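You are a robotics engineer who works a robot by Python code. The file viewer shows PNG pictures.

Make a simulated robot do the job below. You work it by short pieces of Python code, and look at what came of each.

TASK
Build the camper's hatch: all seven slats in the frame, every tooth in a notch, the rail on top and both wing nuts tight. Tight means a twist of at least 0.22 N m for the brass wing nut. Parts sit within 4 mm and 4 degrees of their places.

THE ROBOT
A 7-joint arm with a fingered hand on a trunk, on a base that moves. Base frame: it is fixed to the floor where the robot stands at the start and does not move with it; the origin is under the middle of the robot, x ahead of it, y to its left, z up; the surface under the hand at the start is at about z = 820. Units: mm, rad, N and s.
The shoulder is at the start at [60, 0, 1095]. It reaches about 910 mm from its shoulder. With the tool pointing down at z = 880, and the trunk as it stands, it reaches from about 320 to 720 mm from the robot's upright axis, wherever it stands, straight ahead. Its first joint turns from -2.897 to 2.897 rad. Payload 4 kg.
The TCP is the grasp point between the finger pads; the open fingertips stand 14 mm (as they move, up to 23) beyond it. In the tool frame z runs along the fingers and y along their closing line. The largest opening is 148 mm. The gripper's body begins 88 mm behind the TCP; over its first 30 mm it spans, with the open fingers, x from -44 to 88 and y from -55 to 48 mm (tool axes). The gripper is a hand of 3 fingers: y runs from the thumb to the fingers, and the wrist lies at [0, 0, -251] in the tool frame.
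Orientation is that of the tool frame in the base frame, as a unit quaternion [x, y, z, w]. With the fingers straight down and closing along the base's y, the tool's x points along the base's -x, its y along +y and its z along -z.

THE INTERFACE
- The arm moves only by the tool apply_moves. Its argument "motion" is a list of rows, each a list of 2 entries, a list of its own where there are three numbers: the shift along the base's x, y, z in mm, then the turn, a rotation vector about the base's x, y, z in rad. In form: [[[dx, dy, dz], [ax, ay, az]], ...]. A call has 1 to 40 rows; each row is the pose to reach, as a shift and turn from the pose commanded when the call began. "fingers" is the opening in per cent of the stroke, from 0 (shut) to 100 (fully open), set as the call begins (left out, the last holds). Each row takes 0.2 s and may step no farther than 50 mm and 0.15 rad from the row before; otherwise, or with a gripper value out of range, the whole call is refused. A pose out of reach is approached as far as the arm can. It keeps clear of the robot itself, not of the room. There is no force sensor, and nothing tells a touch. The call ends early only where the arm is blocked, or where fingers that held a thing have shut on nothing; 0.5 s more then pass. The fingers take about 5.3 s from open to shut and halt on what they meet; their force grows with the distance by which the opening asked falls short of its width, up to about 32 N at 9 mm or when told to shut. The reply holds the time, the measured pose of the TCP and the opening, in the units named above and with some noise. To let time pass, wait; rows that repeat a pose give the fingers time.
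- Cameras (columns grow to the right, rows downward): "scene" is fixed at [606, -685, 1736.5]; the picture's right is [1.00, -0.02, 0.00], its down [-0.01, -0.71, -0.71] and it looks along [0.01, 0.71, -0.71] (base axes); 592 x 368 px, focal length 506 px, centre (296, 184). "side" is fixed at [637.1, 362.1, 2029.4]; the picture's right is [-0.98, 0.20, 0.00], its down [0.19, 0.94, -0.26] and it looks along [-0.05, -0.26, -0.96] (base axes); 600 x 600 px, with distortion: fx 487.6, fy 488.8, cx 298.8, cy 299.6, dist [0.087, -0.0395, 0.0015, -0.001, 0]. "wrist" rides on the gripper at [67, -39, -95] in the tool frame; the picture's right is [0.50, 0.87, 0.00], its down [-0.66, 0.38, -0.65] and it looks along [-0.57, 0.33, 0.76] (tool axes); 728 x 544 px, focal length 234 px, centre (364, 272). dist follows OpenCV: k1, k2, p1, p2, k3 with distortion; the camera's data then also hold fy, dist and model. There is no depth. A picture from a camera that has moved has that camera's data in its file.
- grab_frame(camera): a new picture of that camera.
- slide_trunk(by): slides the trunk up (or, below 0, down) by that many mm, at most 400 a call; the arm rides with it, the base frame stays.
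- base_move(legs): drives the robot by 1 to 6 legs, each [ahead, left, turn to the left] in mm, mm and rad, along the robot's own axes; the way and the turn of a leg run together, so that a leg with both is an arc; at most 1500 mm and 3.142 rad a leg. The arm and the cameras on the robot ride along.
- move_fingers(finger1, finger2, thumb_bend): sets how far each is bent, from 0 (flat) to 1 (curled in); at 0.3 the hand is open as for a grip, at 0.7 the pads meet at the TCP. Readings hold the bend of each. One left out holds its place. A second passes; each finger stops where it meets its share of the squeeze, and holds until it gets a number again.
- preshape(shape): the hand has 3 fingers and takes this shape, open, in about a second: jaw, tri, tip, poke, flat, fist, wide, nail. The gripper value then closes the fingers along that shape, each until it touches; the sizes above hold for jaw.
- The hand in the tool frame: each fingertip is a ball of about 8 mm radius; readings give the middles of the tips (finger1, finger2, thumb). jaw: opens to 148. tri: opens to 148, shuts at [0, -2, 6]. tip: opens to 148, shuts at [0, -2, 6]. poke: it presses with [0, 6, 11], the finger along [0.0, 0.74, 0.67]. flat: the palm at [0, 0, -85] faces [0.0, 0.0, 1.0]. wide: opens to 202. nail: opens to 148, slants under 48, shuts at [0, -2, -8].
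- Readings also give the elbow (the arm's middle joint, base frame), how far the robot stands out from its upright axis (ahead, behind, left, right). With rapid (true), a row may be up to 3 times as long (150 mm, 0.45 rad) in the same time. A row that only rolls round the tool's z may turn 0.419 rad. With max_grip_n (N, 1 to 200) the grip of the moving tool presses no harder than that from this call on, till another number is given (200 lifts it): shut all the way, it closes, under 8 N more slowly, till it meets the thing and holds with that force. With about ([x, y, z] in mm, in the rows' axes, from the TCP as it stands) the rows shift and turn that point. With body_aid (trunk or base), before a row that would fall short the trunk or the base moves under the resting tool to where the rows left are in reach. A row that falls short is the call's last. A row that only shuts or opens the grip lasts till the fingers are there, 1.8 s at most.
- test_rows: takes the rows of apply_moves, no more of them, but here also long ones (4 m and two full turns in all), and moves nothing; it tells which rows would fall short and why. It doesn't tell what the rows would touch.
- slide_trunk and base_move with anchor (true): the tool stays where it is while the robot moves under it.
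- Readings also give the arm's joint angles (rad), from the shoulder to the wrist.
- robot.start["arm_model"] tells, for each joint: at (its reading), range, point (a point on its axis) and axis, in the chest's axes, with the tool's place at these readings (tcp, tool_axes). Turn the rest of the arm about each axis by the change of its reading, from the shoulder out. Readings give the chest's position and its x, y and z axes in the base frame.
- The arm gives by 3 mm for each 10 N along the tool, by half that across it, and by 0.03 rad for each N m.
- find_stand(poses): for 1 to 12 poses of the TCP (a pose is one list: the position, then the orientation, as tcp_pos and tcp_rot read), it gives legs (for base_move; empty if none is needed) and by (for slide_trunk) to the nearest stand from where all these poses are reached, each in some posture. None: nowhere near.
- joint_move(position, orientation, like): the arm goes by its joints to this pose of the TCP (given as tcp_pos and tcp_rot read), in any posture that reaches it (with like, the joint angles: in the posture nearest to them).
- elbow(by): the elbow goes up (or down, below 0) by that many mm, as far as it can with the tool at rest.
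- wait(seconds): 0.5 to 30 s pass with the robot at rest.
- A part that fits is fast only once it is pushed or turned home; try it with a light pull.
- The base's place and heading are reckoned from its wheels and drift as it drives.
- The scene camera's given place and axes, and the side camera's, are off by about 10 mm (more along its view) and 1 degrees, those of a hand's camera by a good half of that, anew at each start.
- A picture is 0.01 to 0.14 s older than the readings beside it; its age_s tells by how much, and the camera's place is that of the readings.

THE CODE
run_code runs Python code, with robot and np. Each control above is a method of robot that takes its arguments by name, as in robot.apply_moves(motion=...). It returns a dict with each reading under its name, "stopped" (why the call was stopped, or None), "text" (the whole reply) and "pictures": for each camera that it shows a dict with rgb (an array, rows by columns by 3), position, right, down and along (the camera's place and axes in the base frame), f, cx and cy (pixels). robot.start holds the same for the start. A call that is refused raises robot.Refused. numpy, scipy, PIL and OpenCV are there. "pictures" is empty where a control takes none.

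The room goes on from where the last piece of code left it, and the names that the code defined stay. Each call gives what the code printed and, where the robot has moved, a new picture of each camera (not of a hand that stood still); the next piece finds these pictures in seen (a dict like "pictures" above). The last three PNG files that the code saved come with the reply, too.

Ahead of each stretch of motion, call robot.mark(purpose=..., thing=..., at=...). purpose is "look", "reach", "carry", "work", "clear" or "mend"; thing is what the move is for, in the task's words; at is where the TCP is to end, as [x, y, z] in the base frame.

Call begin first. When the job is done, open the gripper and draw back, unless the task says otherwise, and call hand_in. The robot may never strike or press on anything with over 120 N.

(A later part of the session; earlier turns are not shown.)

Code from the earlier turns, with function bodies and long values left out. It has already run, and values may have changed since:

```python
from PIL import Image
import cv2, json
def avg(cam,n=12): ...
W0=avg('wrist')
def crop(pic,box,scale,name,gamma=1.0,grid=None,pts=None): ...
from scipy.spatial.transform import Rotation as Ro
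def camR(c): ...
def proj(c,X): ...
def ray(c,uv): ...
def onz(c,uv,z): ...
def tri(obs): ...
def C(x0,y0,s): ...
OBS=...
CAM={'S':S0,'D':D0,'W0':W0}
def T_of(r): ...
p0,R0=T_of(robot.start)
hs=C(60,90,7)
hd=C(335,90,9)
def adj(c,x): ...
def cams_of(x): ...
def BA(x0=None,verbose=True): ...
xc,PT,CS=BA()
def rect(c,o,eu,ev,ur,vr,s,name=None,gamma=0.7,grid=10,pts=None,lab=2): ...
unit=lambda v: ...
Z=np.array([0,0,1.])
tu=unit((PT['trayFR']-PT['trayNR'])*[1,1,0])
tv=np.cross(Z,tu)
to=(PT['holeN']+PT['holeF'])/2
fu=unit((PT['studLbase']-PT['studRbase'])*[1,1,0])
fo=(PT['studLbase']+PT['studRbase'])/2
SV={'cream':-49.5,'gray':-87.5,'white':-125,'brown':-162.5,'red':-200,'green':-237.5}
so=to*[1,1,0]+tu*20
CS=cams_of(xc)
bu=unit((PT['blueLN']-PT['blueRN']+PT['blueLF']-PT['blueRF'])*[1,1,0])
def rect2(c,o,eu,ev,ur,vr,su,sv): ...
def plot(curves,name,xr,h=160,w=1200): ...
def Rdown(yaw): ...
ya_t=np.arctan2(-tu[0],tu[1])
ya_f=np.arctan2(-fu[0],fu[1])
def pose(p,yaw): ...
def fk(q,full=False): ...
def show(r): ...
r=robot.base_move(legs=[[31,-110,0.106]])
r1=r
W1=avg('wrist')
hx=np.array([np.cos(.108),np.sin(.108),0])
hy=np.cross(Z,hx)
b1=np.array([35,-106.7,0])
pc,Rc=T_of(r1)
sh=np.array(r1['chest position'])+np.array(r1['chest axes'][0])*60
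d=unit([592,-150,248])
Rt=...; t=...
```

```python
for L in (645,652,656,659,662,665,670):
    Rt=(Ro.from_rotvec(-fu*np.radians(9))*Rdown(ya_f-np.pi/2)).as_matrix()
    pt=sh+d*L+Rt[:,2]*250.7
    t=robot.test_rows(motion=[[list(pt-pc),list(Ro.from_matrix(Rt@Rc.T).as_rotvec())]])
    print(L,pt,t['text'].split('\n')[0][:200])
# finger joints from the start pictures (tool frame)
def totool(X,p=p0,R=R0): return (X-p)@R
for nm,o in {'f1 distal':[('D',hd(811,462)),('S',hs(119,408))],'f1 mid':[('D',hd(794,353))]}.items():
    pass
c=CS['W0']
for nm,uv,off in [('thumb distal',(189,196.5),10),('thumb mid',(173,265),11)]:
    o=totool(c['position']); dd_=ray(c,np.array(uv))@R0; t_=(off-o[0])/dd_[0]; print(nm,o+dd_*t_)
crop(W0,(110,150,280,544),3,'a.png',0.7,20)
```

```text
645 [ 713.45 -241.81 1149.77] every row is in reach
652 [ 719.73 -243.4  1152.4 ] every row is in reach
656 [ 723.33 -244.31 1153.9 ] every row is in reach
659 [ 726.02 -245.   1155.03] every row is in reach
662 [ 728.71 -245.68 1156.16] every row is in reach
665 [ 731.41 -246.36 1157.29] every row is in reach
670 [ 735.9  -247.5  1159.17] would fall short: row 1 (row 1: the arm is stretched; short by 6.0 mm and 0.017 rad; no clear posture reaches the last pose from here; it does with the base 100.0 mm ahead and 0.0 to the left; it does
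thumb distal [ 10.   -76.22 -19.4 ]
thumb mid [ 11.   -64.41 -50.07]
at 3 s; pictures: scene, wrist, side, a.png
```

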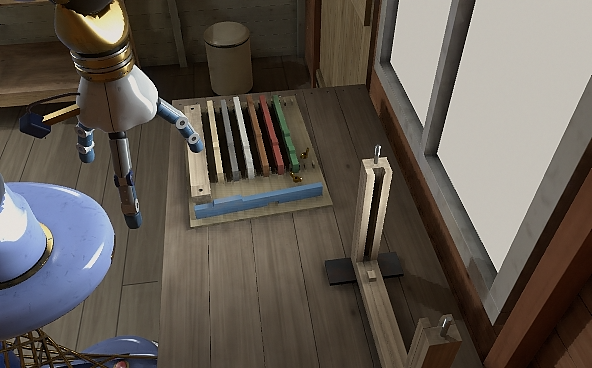

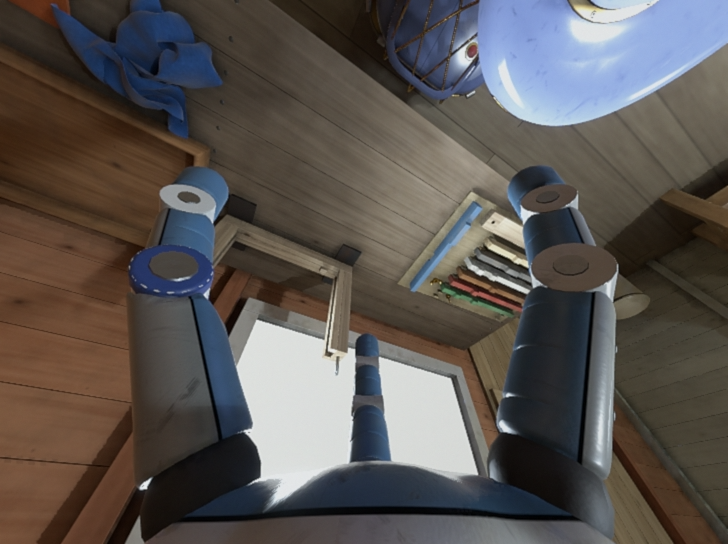

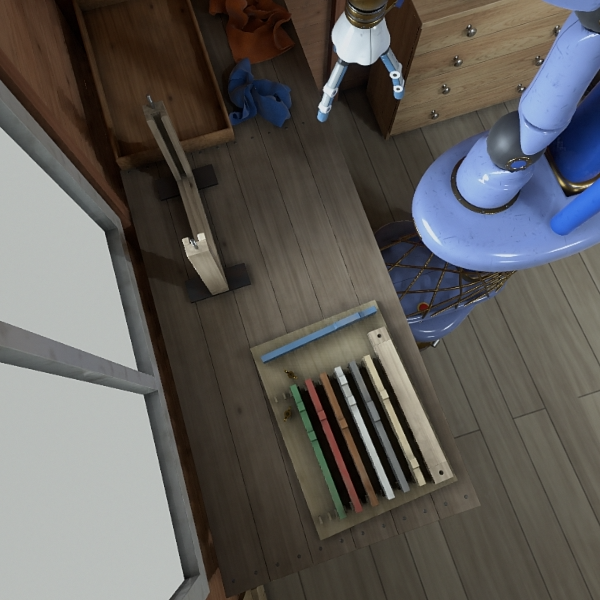

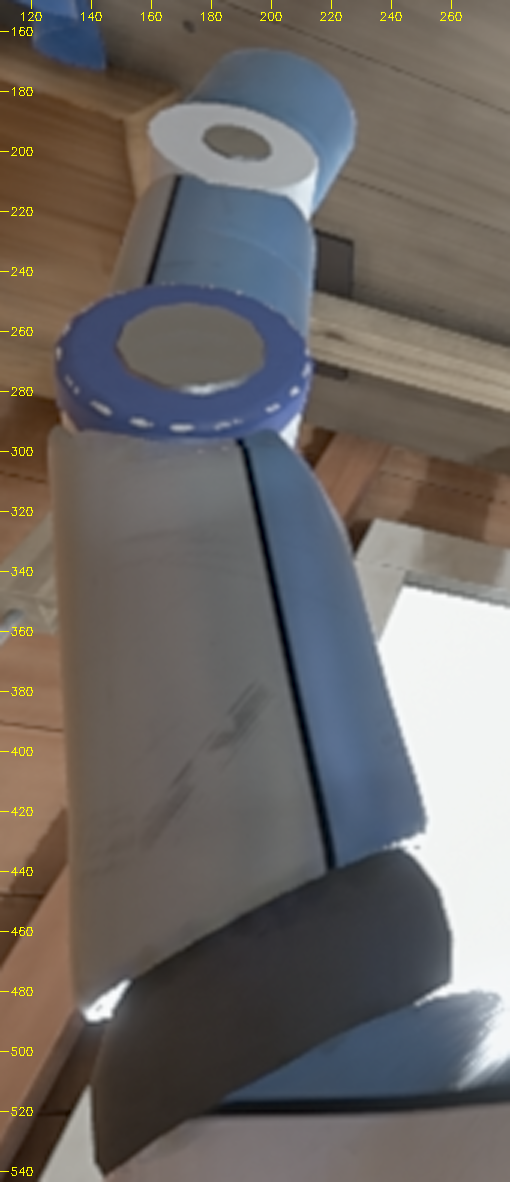

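```python
r=robot.base_move(legs=[[42,-40,0]]); show(r); print(r['chest position'],r['stands out'])
WP={}
def snap(key,r,n=6,fixed=True):
    ps=[robot.grab_frame(camera='wrist')['pictures']['wrist'] for i in range(n)]
    q=dict(ps[-1]); q['f32']=np.mean([p['rgb'].astype(np.float32) for p in ps],0); q['rgb']=np.clip(q['f32']+.5,0,255).astype(np.uint8)
    for k in ('position','right','down','along'): q[k]=np.mean([p[k] for p in ps],0)
    q['spread']=np.std([p['position'] for p in ps],0)
    q['r']={k:v for k,v in r.items() if k!='pictures'}
    if fixed: q['S']=avg('scene',6); q['D']=avg('side',6)
    WP[key]=q; return q
q=snap('W2',r); print(q['spread'])
p,R=T_of(r); print((q['position']-p)@R, camR(q)@R)
```

```text
{'stopped': None, 'time': 4.2, 'tcp_pos': [465.2, -237.0, 1281.6], 'tcp_rot': [-0.055, 0.998, -0.001, 0.0], 'opening': 148.0, 'bend': [0.3, 0.3, 0.3], 'fingertips': [[71.2, 40.8, 6.2], [-71.7, 41.0, 5.9], [0.4, -81.8, 5.6]], 'joint angles': [0.353, -0.058, -0.059, 1.618, -0.003, 1.581, -1.983], 'trunk travel left (down, up)': [-590.0, 0.0], 'robot x, y, heading': [82.0, -141.3, 0.112]}
[81.7, -141.1, 1155.4] [454.0, 335.0, 335.0, 303.0]
[0. 0. 0.]
[ 67.56 -39.71 -96.01] [[ 0.5   0.87 -0.  ]
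 [-0.66  0.38 -0.65]
 [-0.57  0.33  0.76]]
at 4 s; pictures: scene, wrist, side
```

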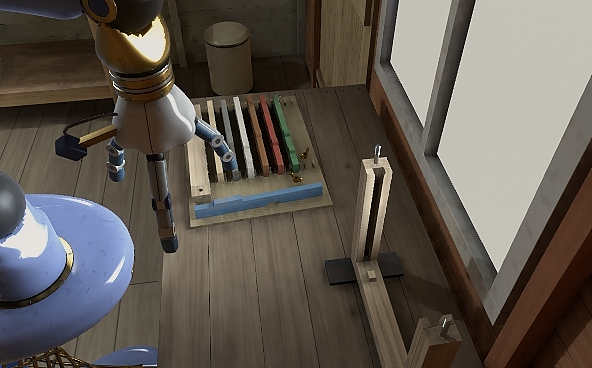

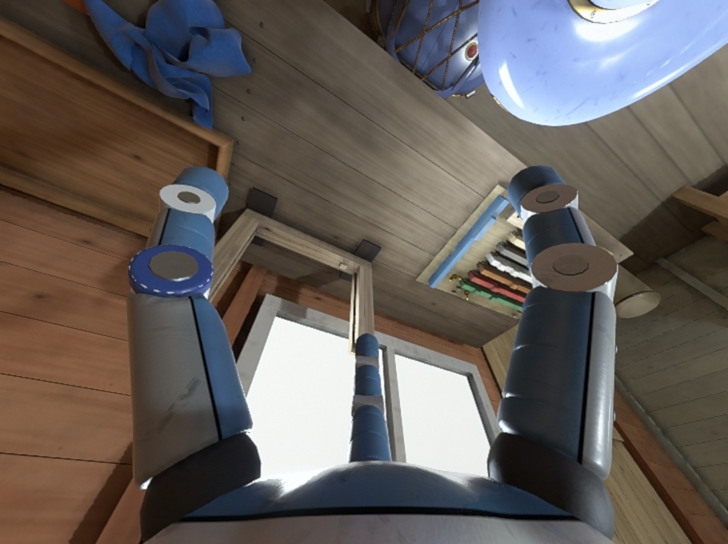

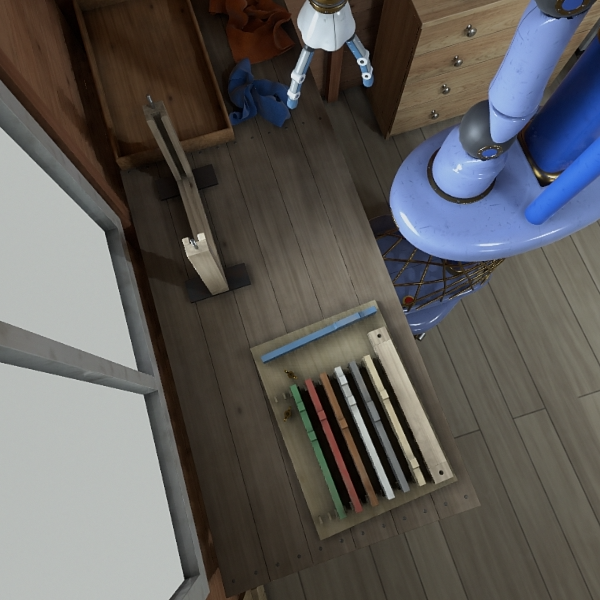

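```python
np.set_printoptions(precision=4)
for c in (W0,W1,WP['W2']): print(c['position'],c['right'],c['down'],c['along'])
np.set_printoptions(precision=2)
CMD={'p':np.array([465.8,-236.9,1282.4]),'R':Rdown(0.110)}
def ori(yaw,tilt=0,axis=None,tilt2=0):
    """tool down with given yaw; tilt (deg): fingers lean toward +n (wrist nearer robot); tilt2: fingers lean toward +u"""
    ax=fu if axis is None else axis
    return Ro.from_rotvec(-ax*np.radians(tilt))*Ro.from_rotvec(np.cross(ax,Z)*np.radians(tilt2))*Rdown(yaw)
from scipy.spatial.transform import Slerp
def plan(wps,step=40,astep=0.13,blend=0,ease=True):
    P_=[CMD['p']]+[np.asarray(w[0],float) for w in wps]; Rs=[CMD['R']]
    for w in wps: Rs.append(w[1] if len(w)>1 and w[1] is not None else Rs[-1])
    steps=[w[2] if len(w)>2 else step for w in wps]
    T=np.r_[0,np.cumsum([max(np.linalg.norm(P_[i+1]-P_[i])/steps[i],(Rs[i+1]*Rs[i].inv()).magnitude()/astep,1e-3) for i in range(len(wps))])]
    sl=Slerp(T,Ro.concatenate(Rs)); P_=np.array(P_)
    pos=lambda t: np.array([np.interp(t,T,P_[:,k]) for k in range(3)]).T
    if ease and T[-1]>3:
        n=int(np.ceil(T[-1]+1)); w=np.ones(n); w[0]=w[-1]=.5
    else: w=np.ones(max(1,int(np.ceil(T[-1]))))
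    ts=np.minimum(np.cumsum(w)/w.sum()*T[-1],T[-1]); out=[]
    for t in ts:
        b=min(blend,t,T[-1]-t)
        out.append((pos(t+np.linspace(-b,b,11)).mean(0),sl(t)))
    return out
def rows_of(ps): return [[[float(x) for x in p-CMD['p']],[float(x) for x in (R*CMD['R'].inv()).as_rotvec()]] for p,R in ps]
LAST={}
def run(ps,fingers=None,quiet=False,**kw):
    a=dict(motion=rows_of(ps),**kw)
    if fingers is not None: a['fingers']=float(fingers)
    r=robot.apply_moves(**a)
    CMD['p'],CMD['R']=np.array(ps[-1][0]),ps[-1][1]; LAST['r']=r
    e=np.array(r['tcp_pos'])-CMD['p']; er=np.degrees((Ro.from_quat(r['tcp_rot'])*CMD['R'].inv()).as_rotvec())
    if not quiet or r['stopped']:
        print('t',r['time'],'stopped',r['stopped'],'cmd',CMD['p'],'err',e,er,'open',r['opening'],'q',r['joint angles'],'trunk',r['trunk travel left (down, up)'][1]); print('  tips',r['fingertips'],r['bend'])
    if r['stopped'] or 'short' in r['text']: print(r['text'])
    return r
def go(wps,fingers=None,step=40,astep=0.13,blend=0,hold=0,test=True,**kw):
    ps=plan(wps,step,astep,blend); ps+= [ps[-1]]*hold
    if test:
        t=robot.test_rows(motion=rows_of(ps))
        if 'every row is in reach' not in t['text']: print(t['text']); raise RuntimeError('reach')
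    return run(ps,fingers,**kw)
robot.mark(purpose="reach",thing="brown slat",at=[528,388,868])
r=go([([490,130,1150],ori(-0.75))]); snap('W3',r);
```

```text
[ 303.7 -176.1 1318. ] [-0.5005  0.8657 -0.0015] [0.6551 0.3799 0.6531] [ 0.5659  0.3259 -0.7572]
[ 356.6 -247.1 1377.5] [-0.5934  0.8049 -0.0013] [0.6085 0.4496 0.6539] [ 0.5269  0.3872 -0.7565]
[ 402.4 -283.7 1377.7] [-0.5918  0.8061  0.0005] [0.6107 0.448  0.6529] [ 0.5261  0.3867 -0.7574]
t 7.4 stopped None cmd [ 490.  130. 1150.] err [-0.9 -2.6 -1.3] [ 0.17 -0.19 -0.21] open 148.0 q [-0.192, 0.267, 0.419, 1.658, -0.113, 1.237, -0.073] trunk 0.0
  tips [[71.2, 40.8, 6.2], [-71.7, 41.0, 5.9], [0.4, -81.8, 5.6]] [0.3, 0.3, 0.3]
at 7 s; pictures: scene, wrist, side
```

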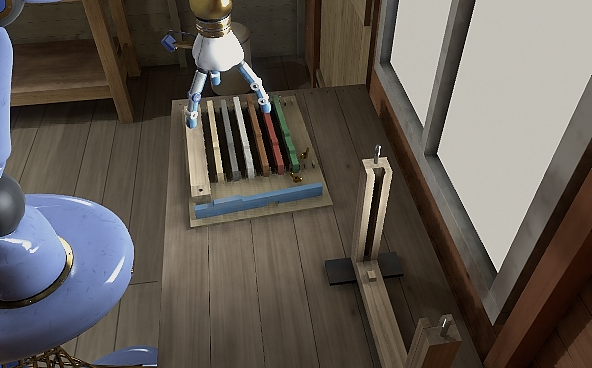

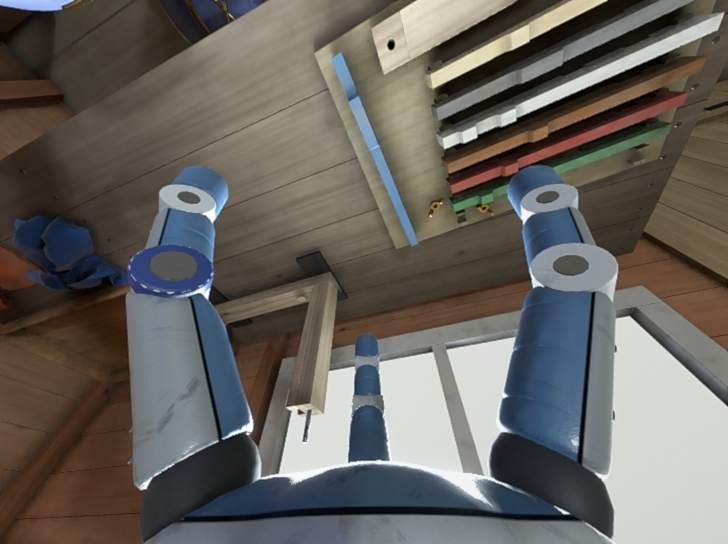

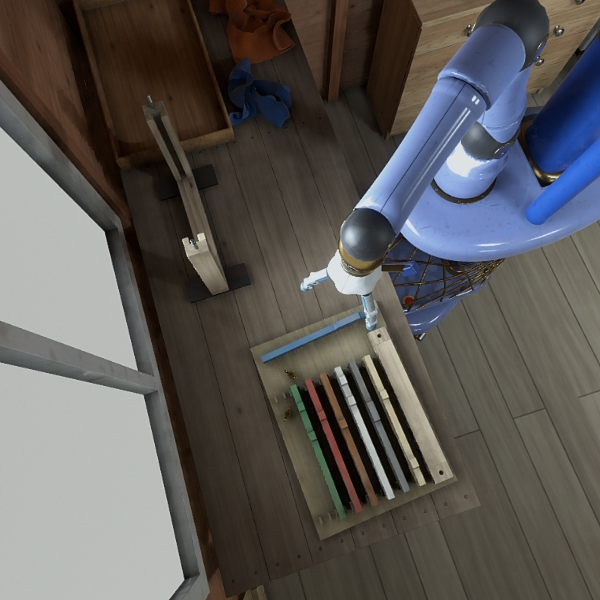

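```python
CAM['W3']=WP['W3']; CAM['W2']=WP['W2']; CS=cams_of(xc)
ims=[rect(CS['W3'],so+tv*(v+7.5),tu,Z,(-160,160),(830,890),3.2,None,0.5) for k,v in SV.items()]
Image.fromarray(np.vstack(ims)).save('a.png')
crop(WP['W3'],(410,0,728,230),4.4,'b.png',0.55,20)
```

```text
at 7 s; pictures: a.png, b.png
```

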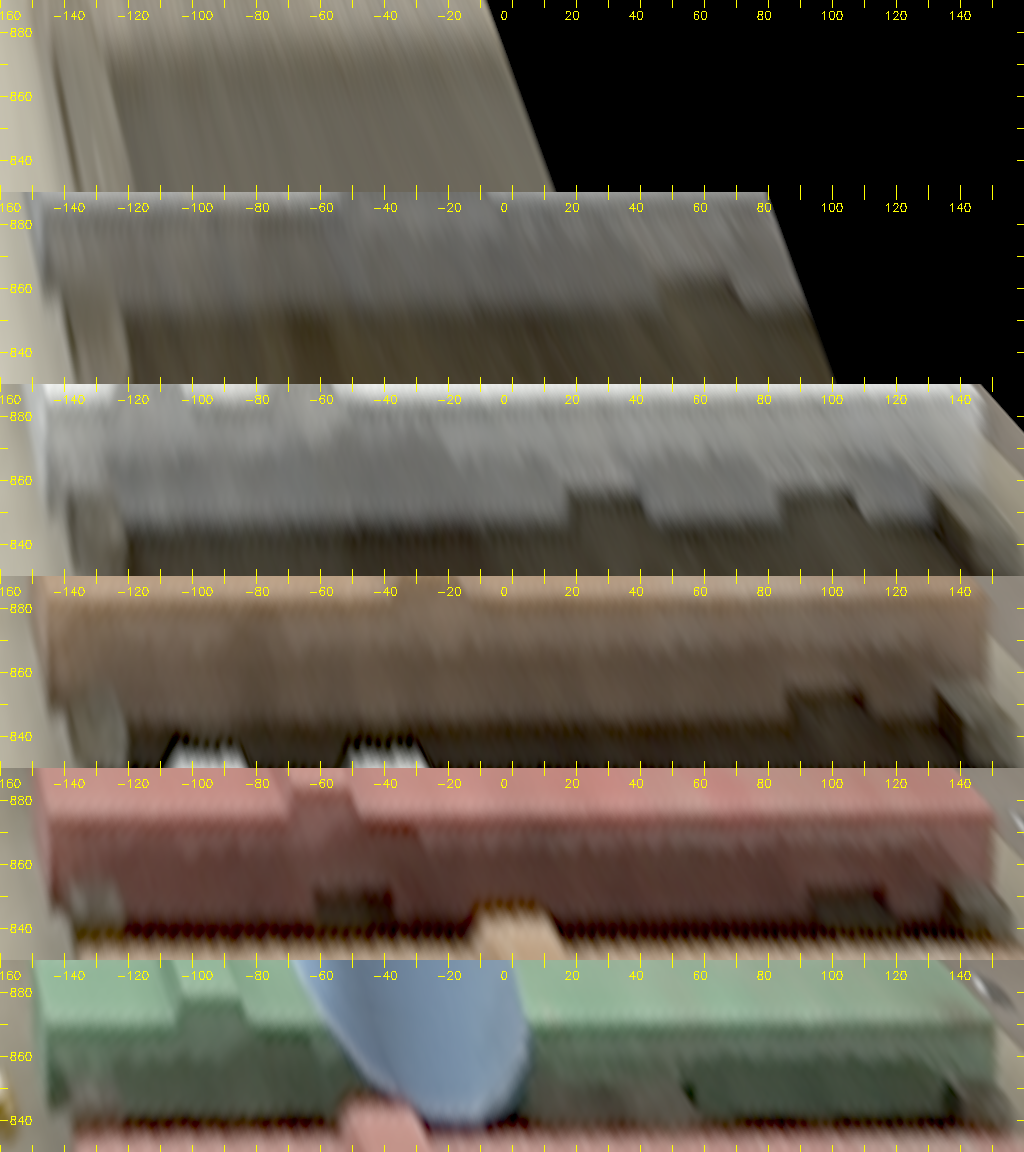

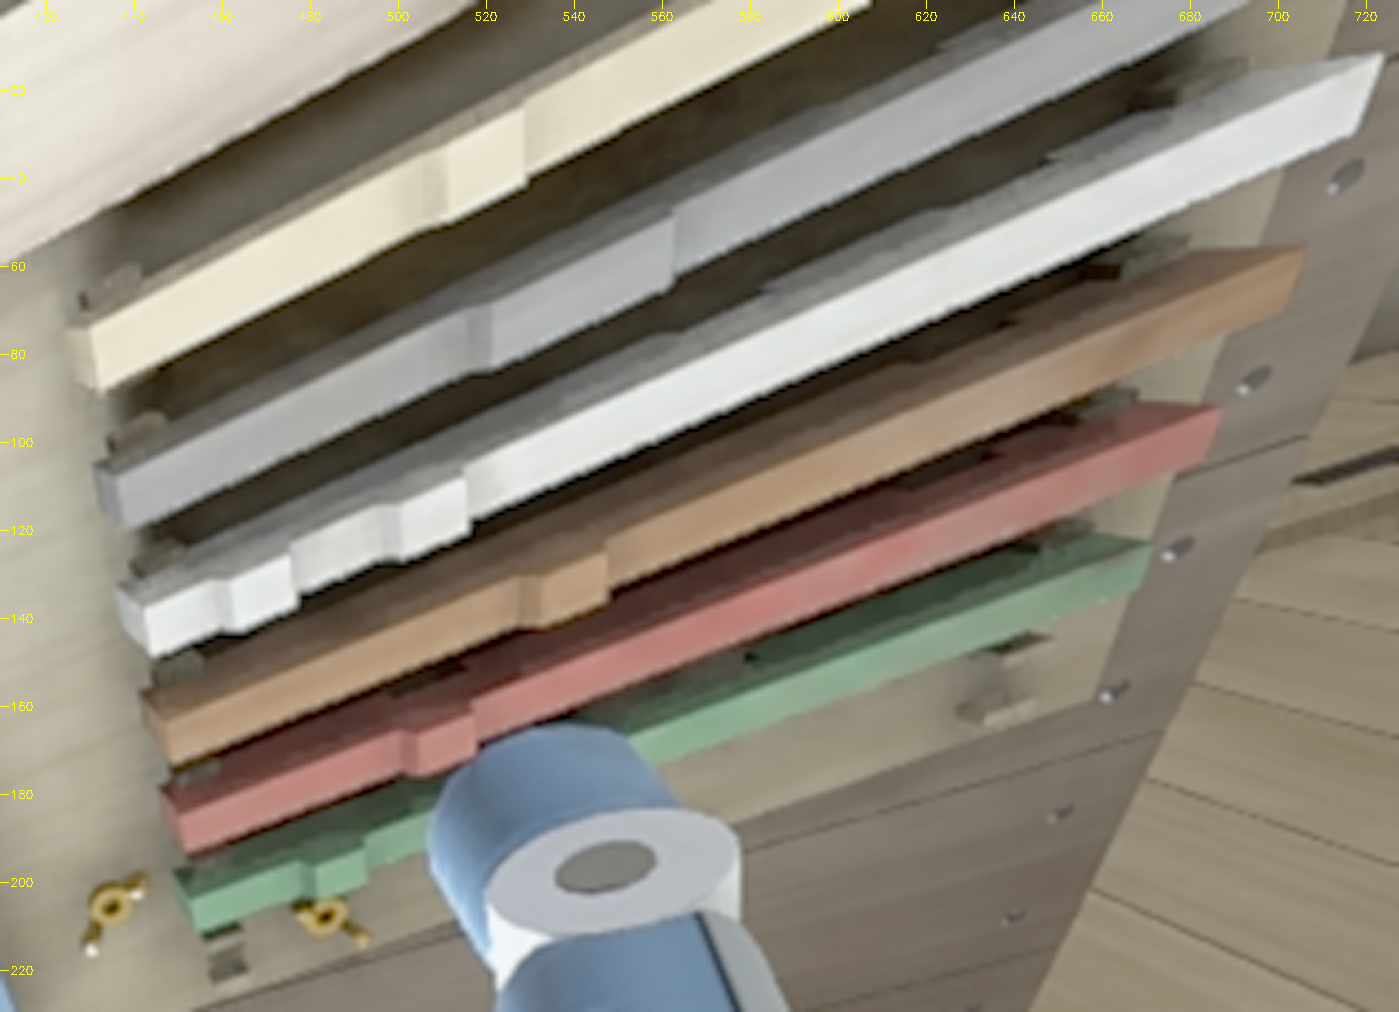

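```python
r=go([([510,350,1020],ori(ya_t-np.pi/2,4,tu))],fingers=60,step=32,astep=0.1); snap('W4',r);
```

```text
t 9.9 stopped None cmd [ 510.  350. 1020.] err [-1.1 -1.6  0.5] [-0.06  0.25  0.09] open 88.0 q [-0.705, 0.876, 0.248, 1.051, -0.253, 1.196, 0.878] trunk 0.0
  tips [[44.4, 26.3, 6.0], [-44.8, 26.0, 5.5], [-0.5, -52.3, 6.1]] [0.46, 0.46, 0.46]
at 10 s; pictures: scene, wrist, side
```

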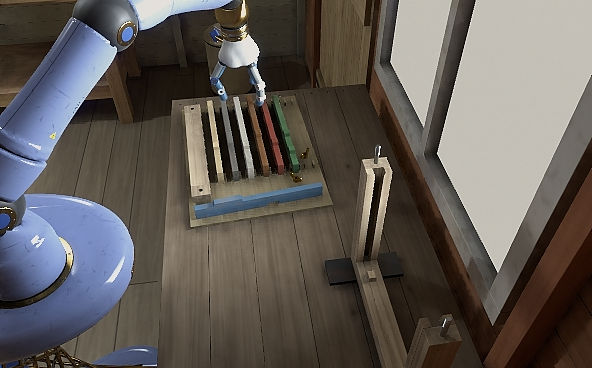

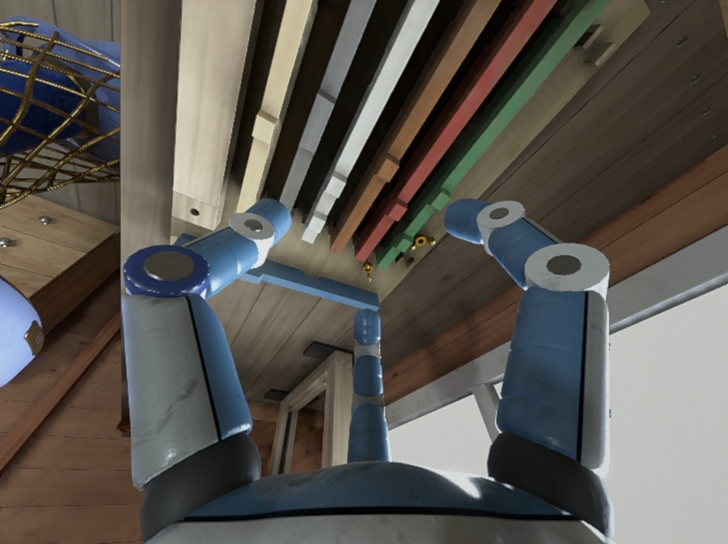

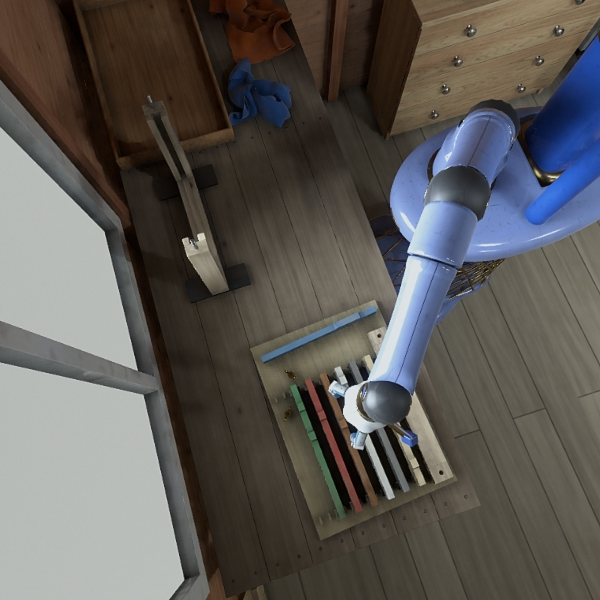

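```python
CAM['W4']=WP['W4']; CAM['W1']=W1; CS=cams_of(xc)
p,R=T_of(WP['W4']['r']); c=CS['W4']
for nm,uv,off in [('thumb distal',(253,226),10),('thumb mid',(168,264),11)]:
    o=totool(c['position'],p,R); dd_=ray(c,np.array(uv,float))@R; t_=(off-o[0])/dd_[0]; print(nm,o+dd_*t_)
TEETH={'cream':[(-54,19),(105,19)],'gray':[(-29,45)],'white':[(-118,19),(-68,19)],'brown':[(-28.5,19)],'red':[(-63.5,19)],'green':[(-99.5,19),(-30.5,19)],'blue':[(74.5,64)]}
NOTCH={'cream':[(74.5,69)],'gray':[(63.5,24)],'white':[(30.5,24),(99.5,24)],'brown':[(100,24)],'red':[(-54,24),(105,24)],'green':[(29,50)],'blue':[(-28.5,24)]}
PAR={}; PRI={}
def par(k,v,s): PAR[k]=float(v); PRI[k]=(float(v),s)
H0={'cream':38,'gray':34,'white':38,'brown':36,'red':33,'green':30,'blue':30}
for k,v in SV.items():
    c_=so+tv*v; par(k+'.x',c_[0],10); par(k+'.y',c_[1],10); par(k+'.a',ya_t,.05); par(k+'.h',H0[k],4)
c_=(PT['blueLN']+PT['blueRN']+PT['blueLF']+PT['blueRF'])/4
par('blue.x',c_[0],10); par('blue.y',c_[1],10); par('blue.a',np.arctan2(-bu[0],bu[1]),.05); par('blue.h',30,4)
for k in TEETH:
    for i,(s_,w_) in enumerate(TEETH[k]): par(f'{k}.t{i}',s_,2)
par('L',300,3); par('T',15,2); par('th',8,2); par('zt',839.2,10)
par('rail.x',to[0],10); par('rail.y',to[1],10); par('rail.a',ya_t,.05); par('rail.h',22,4); par('rail.L',360,6); par('rail.W',44,4)
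c_=(PT['trayNL']+PT['trayFR'])/2; par('tray.x',c_[0],10); par('tray.y',c_[1],10); par('tray.a',ya_t,.05); par('tray.L',450,5); par('tray.W',333,5)
par('fr.x',fo[0],10); par('fr.y',fo[1],10); par('fr.a',ya_f,.03); par('fr.top',1121,6); par('fr.sill',870,8); par('fr.out',178,3); par('fr.in',141,3); par('fr.gb',153,3); par('fr.W',44,3); par('fr.g',18,3); par('fr.foot',838.6,6); par('fr.fL',156,5); par('fr.fi',121,4); par('fr.fo',178,4); par('fr.t',100,3)
par('fr.su',165,2); par('fr.st',1160,5)
for i,nm in enumerate('SDW'):
    for j in range(6):
        PAR[f'{nm}.{j}']=xc[6*i+j]; PRI[f'{nm}.{j}']=(0,([7,7,15,.012,.012,.012] if nm!='W' else [4,4,6,.007,.007,.007])[j])
def addview(key,c,odo=None):
    CAM[key]=c
    for j in range(6): par(f'{key}:n{j}',0,0.5 if j<3 else 0.0012)
    if odo: 
        for j,s in enumerate(odo): par(f'{key}:o{j}',0,s)
addview('W0',W0,(4,4,.008)); addview('W1',W1,(2,2,.004))
for k in ('W2','W3','W4'): addview(k,WP[k])
def cam_of(key,P):
    c=CAM[key]; x=np.array([P[f'{key[0]}.{j}'] for j in range(6)])
    if key[0]=='W': x=x+np.array([P.get(f'{key}:n{j}',0) for j in range(6)])
    q=adj(c,x)
    if f'{key}:o0' in P:
        Rz=Ro.from_euler('z',P[f'{key}:o2']).as_matrix()
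        q['position']=Rz@q['position']+[P[f'{key}:o0'],P[f'{key}:o1'],0]
        for k in ('right','down','along'): q[k]=Rz@q[k]
    return q
def axes(a): return np.array([[-np.sin(a),np.cos(a),0],[-np.cos(a),-np.sin(a),0],[0,0,1.]])
def box(name,o,A,u,v,z,skip=()):
    return dict(name=name,o=np.asarray(o,float),A=A,lo=np.array([u[0],v[0],z[0]],float),hi=np.array([u[1],v[1],z[1]],float),skip=skip)
def slat_boxes(k,o,A,P,bottom=True):
    L,T,h=P['L']/2,P['T']/2,P[k+'.h']
    B=[box(k,o,A,(-L,L),(-T,T),(0,h),() if bottom else ('bot',))]
    for i,(s_,w_) in enumerate(TEETH[k]):
        s_=P[f'{k}.t{i}']; B.append(box(f'{k}.t{i}',o,A,(s_-w_/2,s_+w_/2),(-T,T),(h,h+P['th']),('bot',)))
    return B
def frame_boxes(P):
    o=[P['fr.x'],P['fr.y'],0]; A=axes(P['fr.a']); W=P['fr.W']/2; g=P['fr.g']/2; B=[]
    B.append(box('sill',o,A,(-P['fr.out'],P['fr.out']),(-W,W),(P['fr.foot'],P['fr.sill'])))
    B.append(box('sill.t',o,A,(P['fr.t']-9.5,P['fr.t']+9.5),(-7.5,7.5),(P['fr.sill'],P['fr.sill']+P['th']),('bot',)))
    for s,nm in ((1,'L'),(-1,'R')):
        zz=(P['fr.sill'],P['fr.top'])
        B.append(box('post'+nm,o,A,sorted((s*P['fr.gb'],s*P['fr.out'])),(-W,W),zz,('bot',)))
        B.append(box('cheekN'+nm,o,A,sorted((s*P['fr.in'],s*P['fr.gb'])),(g,W),zz,('bot',)))
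        B.append(box('cheekF'+nm,o,A,sorted((s*P['fr.in'],s*P['fr.gb'])),(-W,-g),zz,('bot',)))
        B.append(box('foot'+nm,o,A,sorted((s*P['fr.fi'],s*P['fr.fo'])),(-P['fr.fL']/2,P['fr.fL']/2),(P['fr.foot']-6,P['fr.foot'])))
    return B
def model0(P,gone=()):
    B=frame_boxes(P)
    for k in TEETH:
        if k not in gone: B+=slat_boxes(k,[P[k+'.x'],P[k+'.y'],P['zt']],axes(P[k+'.a']),P)
    if 'rail' not in gone: B.append(box('rail',[P['rail.x'],P['rail.y'],P['zt']],axes(P['rail.a']),(-P['rail.L']/2,P['rail.L']/2),(-P['rail.W']/2,P['rail.W']/2),(0,P['rail.h']),('bot',)))
    B.append(box('tray',[P['tray.x'],P['tray.y'],P['zt']],axes(P['tray.a']),(-P['tray.L']/2,P['tray.L']/2),(-P['tray.W']/2,P['tray.W']/2),(-6,0),('bot','vert')))
    return B
def edge_samples(b,sp):
    out=[]
    for ax in range(3):
        o1,o2=[i for i in range(3) if i!=ax]; Ln=b['hi'][ax]-b['lo'][ax]; n=max(1,int(Ln/sp)); ts=(np.arange(n)+.5)/n
        for a in (0,1):
            for c in (0,1):
                f=np.zeros((n,3)); f[:,ax]=ts; f[:,o1]=a; f[:,o2]=c
                if ax!=2 and f[0,2]==0 and 'bot' in b['skip']: continue
                if ax==2 and 'vert' in b['skip']: continue
                n1=np.zeros(3); n1[o1]=2*a-1; n2=np.zeros(3); n2[o2]=2*c-1
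                out.append((f,ax,n1@b['A'],n2@b['A']))
    return out
def bpt(b,f): return b['o']+(b['lo']+f*(b['hi']-b['lo']))@b['A']
def inside(B,X,excl):
    m=np.zeros(len(X),bool)
    for j,b in enumerate(B):
        if j==excl or b['name']=='tray': continue
        l=(X-b['o'])@b['A'].T; m|=((l>b['lo'])&(l<b['hi'])).all(1)
    return m
def occluded(B,X,C0):
    m=np.zeros(len(X),bool)
    for b in B:
        l=(X-b['o'])@b['A'].T; d=(C0-X)@b['A'].T; d[np.abs(d)<1e-9]=1e-9
        t1=(b['lo']+.05-l)/d; t2=(b['hi']-.05-l)/d
        tn=np.minimum(t1,t2).max(1); tf=np.maximum(t1,t2).min(1)
        m|=(tf>tn)&(tf>0)&(tn<1)
    return m
def samples(B,c,sp=6,mask=None):
    S=[]
    for j,b in enumerate(B):
        for e,(f,ax,n1,n2) in enumerate(edge_samples(b,sp)):
            X=bpt(b,f); v=c['position']-X
            ok=((v@n1>0)|(v@n2>0))&((-v@c['along'])>20)
            if b['name'] in NOTCH and f[0,2]==0 and ax==0:
                s_=b['lo'][0]+f[:,0]*(b['hi'][0]-b['lo'][0])
                for sc,w in NOTCH[b['name']]: ok&=np.abs(s_-sc)>w/2+3
            if not ok.any(): continue
            ok&=~inside(B,X+.4*n1-.4*n2,j)&~inside(B,X-.4*n1+.4*n2,j)
            for i in np.where(ok)[0]: S.append((j,f[i],X[i],b['A'][ax],j*20+e))
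    X=np.array([s[2] for s in S]); D=np.array([s[3] for s in S])
    uv=proj(c,X); h,w=c['rgb'].shape[:2]
    ok=~occluded(B,X,c['position'])&(uv[:,0]>4)&(uv[:,0]<w-5)&(uv[:,1]>4)&(uv[:,1]<h-5)
    if mask is not None:
        ii=np.clip(uv,0,[w-1,h-1]).astype(int); ok&=mask[ii[:,1],ii[:,0]]==0
    t=proj(c,X+D)-uv; t/=np.linalg.norm(t,axis=1)[:,None]+1e-9
    return dict(j=np.array([s[0] for s in S])[ok],f=np.array([s[1] for s in S])[ok],e=np.array([s[4] for s in S])[ok],uv=uv[ok],t=t[ok],n=np.c_[-t[ok,1],t[ok,0]])
def overlay(c,S,boxx,scale,name,gamma=.6,M=None):
    crop(c,boxx,scale,name,gamma,20); a=np.array(Image.open(name))
    for u in S['uv']: cv2.circle(a,(int((u[0]-boxx[0]+.5)*scale),int((u[1]-boxx[1]+.5)*scale)),1,(255,0,255),-1)
    if M is not None:
        for u in M: cv2.circle(a,(int((u[0]-boxx[0]+.5)*scale),int((u[1]-boxx[1]+.5)*scale)),1,(0,255,0),-1)
    Image.fromarray(a).save(name)
B=model0(PAR)
c=cam_of('W4',PAR); overlay(c,samples(B,c),(140,0,680,480),2.4,'a.png')
c=cam_of('W3',PAR); overlay(c,samples(B,c),(200,0,728,460),2.4,'b.png')
c=cam_of('W2',PAR); overlay(c,samples(B,c),(180,160,560,400),3.4,'c.png')
```

```text
thumb distal [ 10.   -54.24 -19.12]
thumb mid [ 11.   -65.51 -49.86]
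at 10 s; pictures: a.png, b.png, c.png
```

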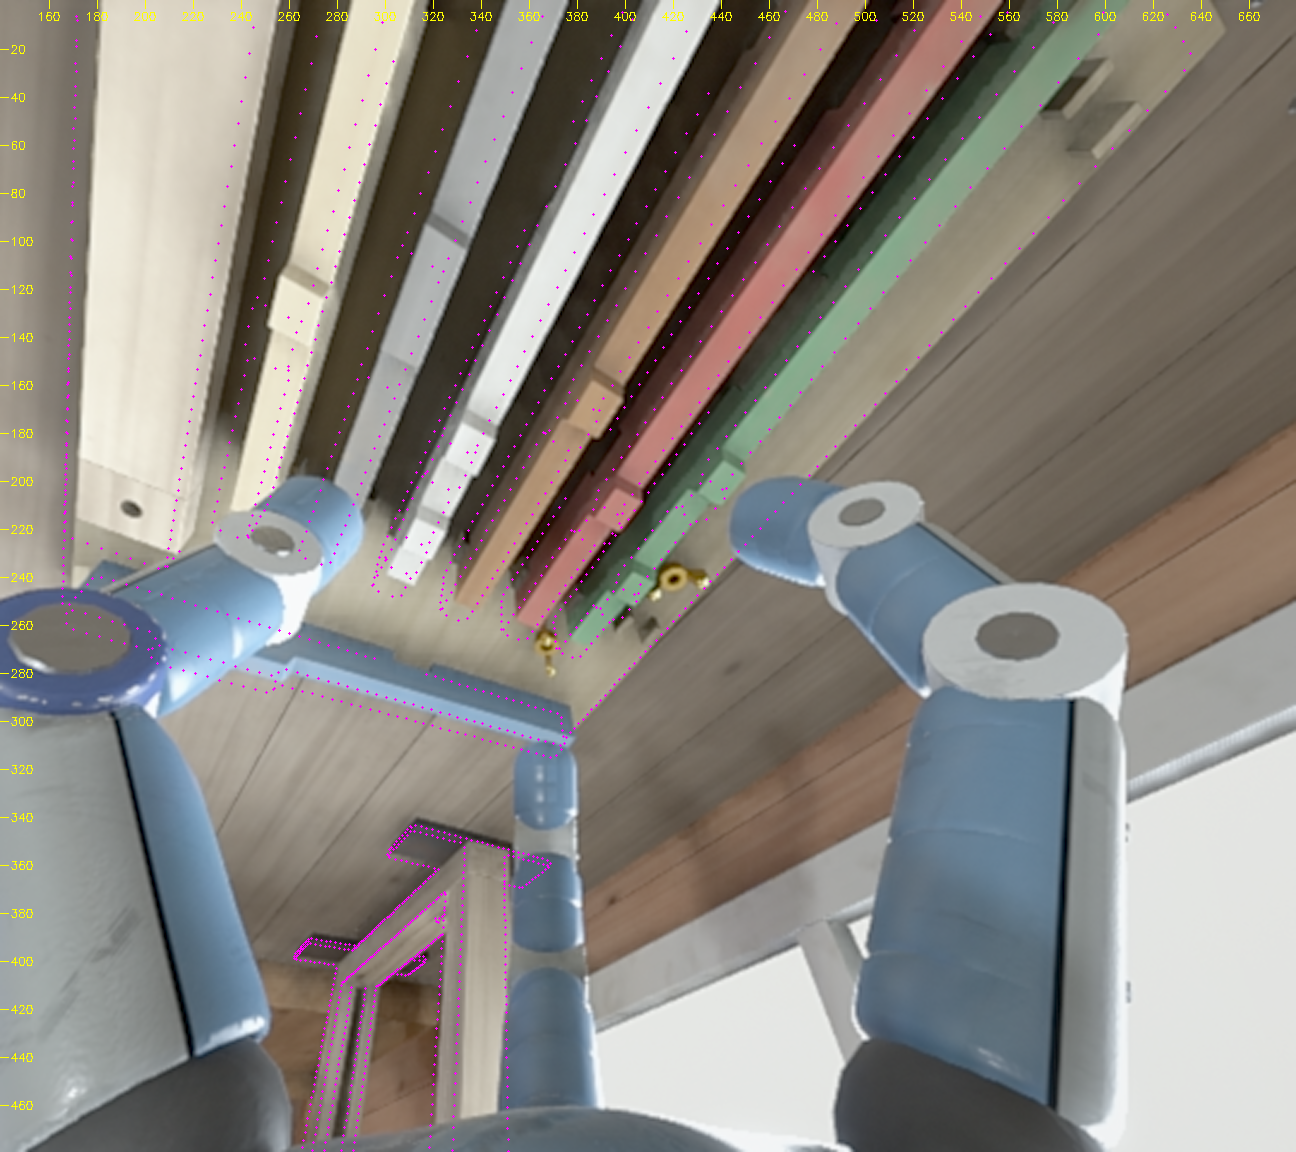

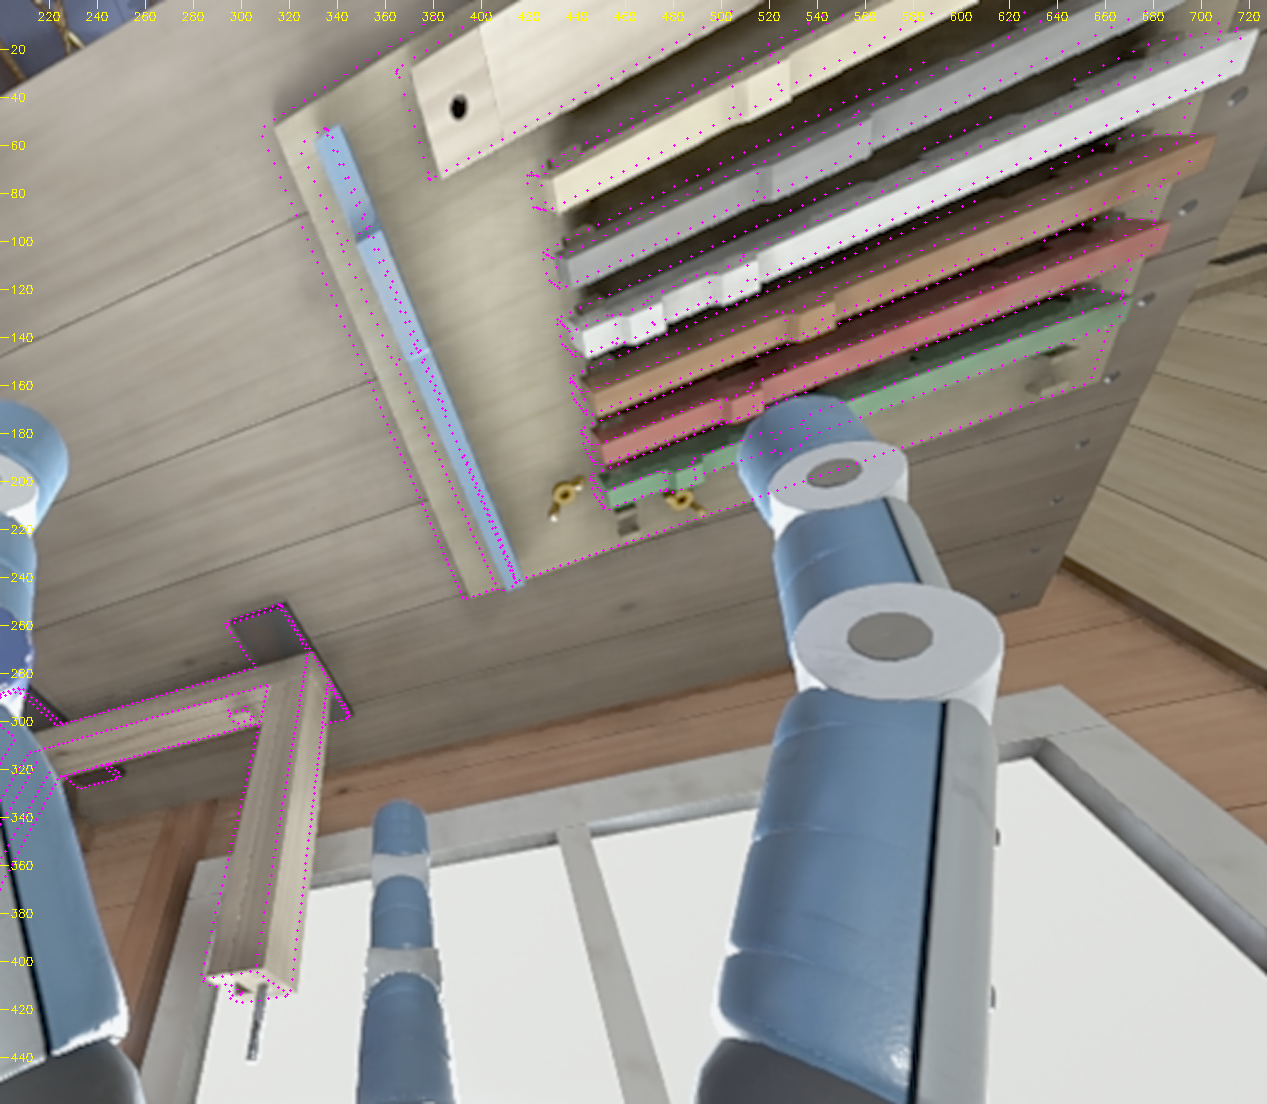

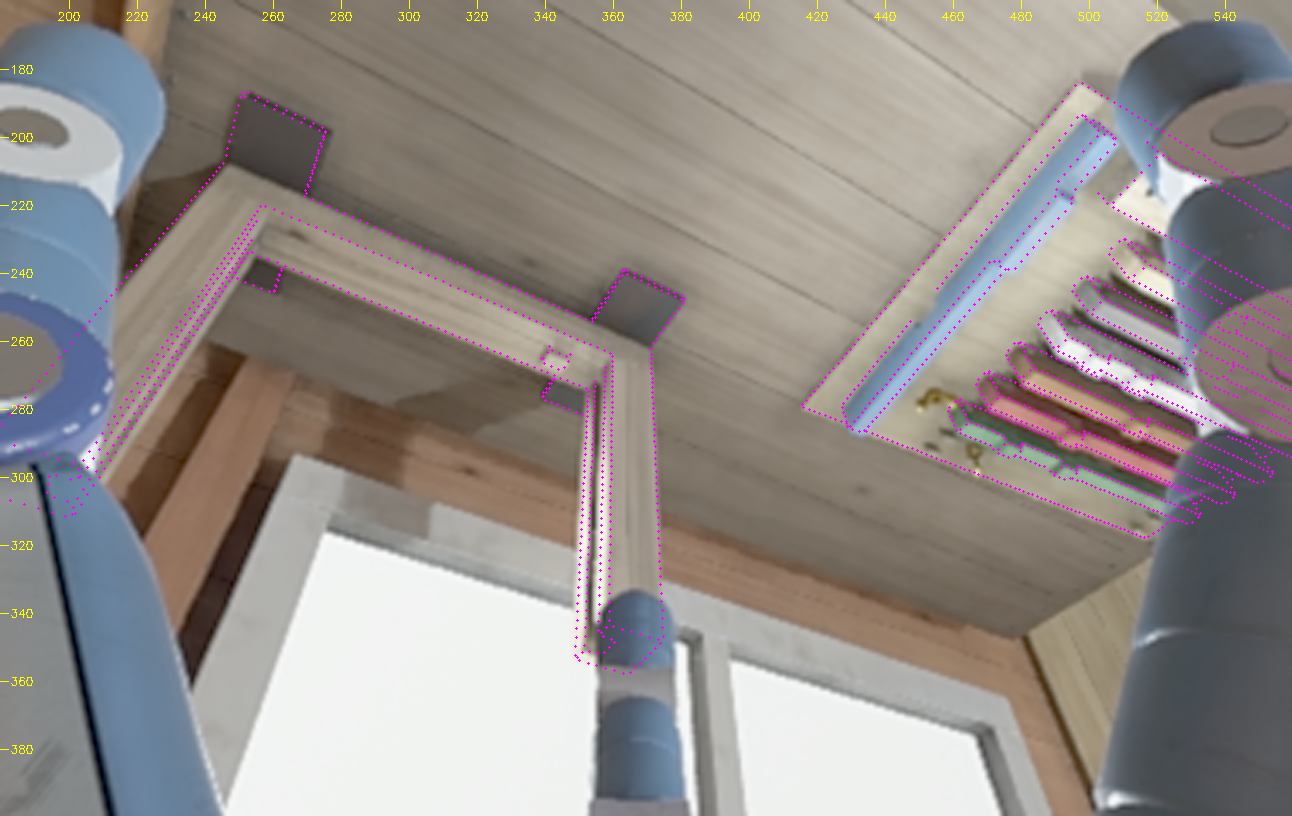

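```python
w4=C(140,0,2.4); w3=C(200,0,2.4); w2=C(180,160,3.4)
for k,v in {'holeN':(131,508),'nutA':(546,641),'nutB':(674,579),'trayFR':(1226,31),'footL_No':(417,822)}.items(): OBS[k]['W4']=w4(*v)
for k,v in {'holeN':(459,107),'trayNL':(274,128),'trayNR':(468,598),'nutA':(564,494),'nutB':(681,499),'trayFR':(1101,381),'studLtop':(252,1056),'studLbase':(262,988),'footL_No':(286,606),'footL_Ni':(233,620)}.items(): OBS[k]['W3']=w3(*v)
for k,v in {'trayNL':(1077,84),'trayNR':(804,408),'nutA':(936,397),'footL_Ni':(625,272),'footL_No':(684,301)}.items(): OBS[k]['W2']=w2(*v)
PT0=dict(PT)
xc,PT,CS=BA(xc)
# similarity from old points to new
A_=np.array([PT0[k] for k in PT0]); B_=np.array([PT[k] for k in PT0])
ma,mb=A_.mean(0),B_.mean(0); sc=np.linalg.norm(B_-mb)/np.linalg.norm(A_-ma); Rr=Ro.align_vectors(B_-mb,A_-ma)[0]
print(sc,np.degrees(Rr.as_rotvec()),mb-ma)
sim=lambda X: sc*Rr.apply(np.asarray(X,float)-ma)+mb
for k in list(TEETH)+['rail','tray','fr']:
    X=sim([PAR[k+'.x'],PAR[k+'.y'],860 if k!='fr' else 1000]); par(k+'.x',X[0],10); par(k+'.y',X[1],10); par(k+'.a',PAR[k+'.a']+Rr.as_rotvec()[2],.05)
par('zt',PT['trayNL'][2],10); par('fr.top',PT['studLbase'][2],6); par('fr.foot',PT['footL_No'][2],6); par('fr.sill',sim([780,-187,870])[2],6)
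for i,nm in enumerate('SDW'):
    for j in range(6): PAR[f'{nm}.{j}']=xc[6*i+j]
print(np.linalg.norm(PT['holeN']-PT['holeF']),np.linalg.norm(PT['studLtop']-PT['studRtop']),np.linalg.norm(PT['blueLN']-PT['blueRN']))
```

```text
[ 5.71  0.57 17.93] [ 0.19 -0.13 -0.41] sd [2.45 2.09 2.23] [0.12 0.13 0.16]
[ 6.94  1.36 -4.09] [0.39 0.24 0.41] sd [4.1  3.43 2.25] [0.16 0.21 0.14]
[-2.15 -0.17 -1.66] [ 0.3  -0.27  0.07] sd [1.01 0.92 1.19] [0.1  0.1  0.14]
holeN [397.13 183.13 852.4 ] [0.81 1.04 1.42] {'S': [-0.1, 0.2], 'D': [0.2, 0.3], 'W0': [0.5, 0.0], 'W4': [0.3, 0.2], 'W3': [-0.2, -0.1]}
holeF [336.16 511.57 852.38] [1.62 1.8  1.48] {'S': [-0.0, -0.1], 'D': [-0.0, -0.0]}
trayNL [382.22  86.38 831.45] [0.85 1.15 1.67] {'S': [0.6, -0.4], 'D': [-0.1, -0.1], 'W0': [0.8, 0.1], 'W3': [-0.5, -0.0], 'W2': [-0.1, 0.1]}
trayNR [714.37 148.1  831.52] [1.03 1.13 1.67] {'S': [0.0, -0.1], 'D': [0.3, -0.4], 'W0': [-0.1, -0.1], 'W3': [1.1, -0.1], 'W2': [-1.3, -0.1]}
trayFR [631.34 598.3  831.58] [1.45 1.23 1.67] {'S': [-0.1, -0.2], 'D': [-0.1, -0.1], 'W0': [-0.2, -0.4], 'W4': [0.0, -0.3], 'W3': [-0.7, 0.3]}
nutA [627.57 232.16 839.15] [0.82 0.86 1.66] {'S': [-0.0, 0.2], 'D': [0.3, 0.2], 'W0': [0.4, -0.1], 'W4': [-0.1, 1.4], 'W3': [0.3, -0.1], 'W2': [-0.6, 0.1]}
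nutB [653.55 320.6  839.24] [0.99 0.81 1.66] {'S': [-0.0, 0.3], 'D': [-0.1, 0.2], 'W4': [-0.3, -0.4], 'W3': [0.1, 0.5]}
blueLN [393.9  108.59 863.94] [0.93 1.24 1.64] {'S': [-0.1, -0.3], 'D': [-0.3, -0.1], 'W0': [0.0, -0.1]}
blueLF [390.81 121.21 863.98] [0.95 1.29 1.64] {'S': [0.1, 0.2], 'D': [-0.3, 0.1], 'W0': [0.3, -0.1]}
blueRN [691.61 178.14 863.93] [1.14 1.41 1.65] {'S': [0.4, -0.4], 'D': [0.0, -0.5], 'W0': [0.3, -0.2]}
blueRF [688.07 192.5  863.97] [1.11 1.09 1.65] {'S': [-0.1, -0.1], 'D': [-0.4, 0.0], 'W0': [0.0, -0.4]}
studLtop [ 764.86  -19.6  1156.77] [0.92 0.86 1.49] {'S': [0.2, 1.2], 'W0': [-0.4, 0.8], 'D': [0.7, 0.3], 'W3': [-0.3, 0.8]}
studLbase [ 764.88  -19.73 1119.41] [0.91 0.84 1.4 ] {'S': [0.0, -0.3], 'W0': [0.2, 0.2], 'D': [0.0, 0.0], 'W3': [0.2, -1.1]}
studRtop [ 807.73 -350.96 1157.09] [1.45 1.02 1.47] {'S': [-0.2, 1.4], 'W0': [-0.0, -0.2], 'D': [-0.1, 0.4]}
studRbase [ 807.7  -351.05 1119.39] [1.46 1.02 1.41] {'S': [0.5, -1.1], 'W0': [0.0, -1.1], 'D': [0.2, 0.1]}
postL_oN [ 740.73   -9.6  1119.28] [1.07 1.08 1.41] {'S': [0.1, 0.1], 'D': [0.1, -0.3], 'W0': [0.3, 0.9]}
postL_oF [ 785.59   -4.05 1119.38] [1.26 1.2  1.41] {'S': [-0.4, 0.2], 'D': [-0.4, 0.1]}
postR_oN [ 786.78 -365.18 1119.36] [1.47 1.05 1.41] {'S': [-0.0, -0.2], 'D': [-0.3, -0.3], 'W0': [0.0, -0.3]}
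postR_oF [ 830.77 -359.37 1119.31] [1.53 1.27 1.42] {'S': [0.0, -0.1], 'D': [-0.0, -0.3]}
footL_Ni [691.83 -74.88 830.77] [1.04 1.11 1.67] {'S': [-0.1, -0.3], 'D': [0.2, 0.4], 'W0': [0.6, -0.1], 'W3': [-1.1, 1.1], 'W2': [-0.8, -0.0]}
footL_No [684.94 -17.38 830.84] [0.83 0.86 1.65] {'S': [-0.1, 0.3], 'D': [0.0, -0.0], 'W0': [0.6, 0.8], 'W4': [0.0, 0.1], 'W3': [0.0, -0.2], 'W2': [-0.5, -0.1]}
footL_Fi [849.72 -55.44 830.85] [1.25 1.25 1.68] {'S': [-0.1, 0.2], 'D': [-0.1, 0.2]}
footL_Fo [842.09   2.8  830.85] [1.22 1.26 1.68] {'S': [0.1, 0.2], 'D': [0.1, 0.2]}
1.0165590318530229 [-0.07 -0.16  0.18] [ 4.7   4.95 -5.72]
334.05487109466856 334.12032925589403 305.7273788776098
at 10 s; pictures: none, as the robot has not moved
```

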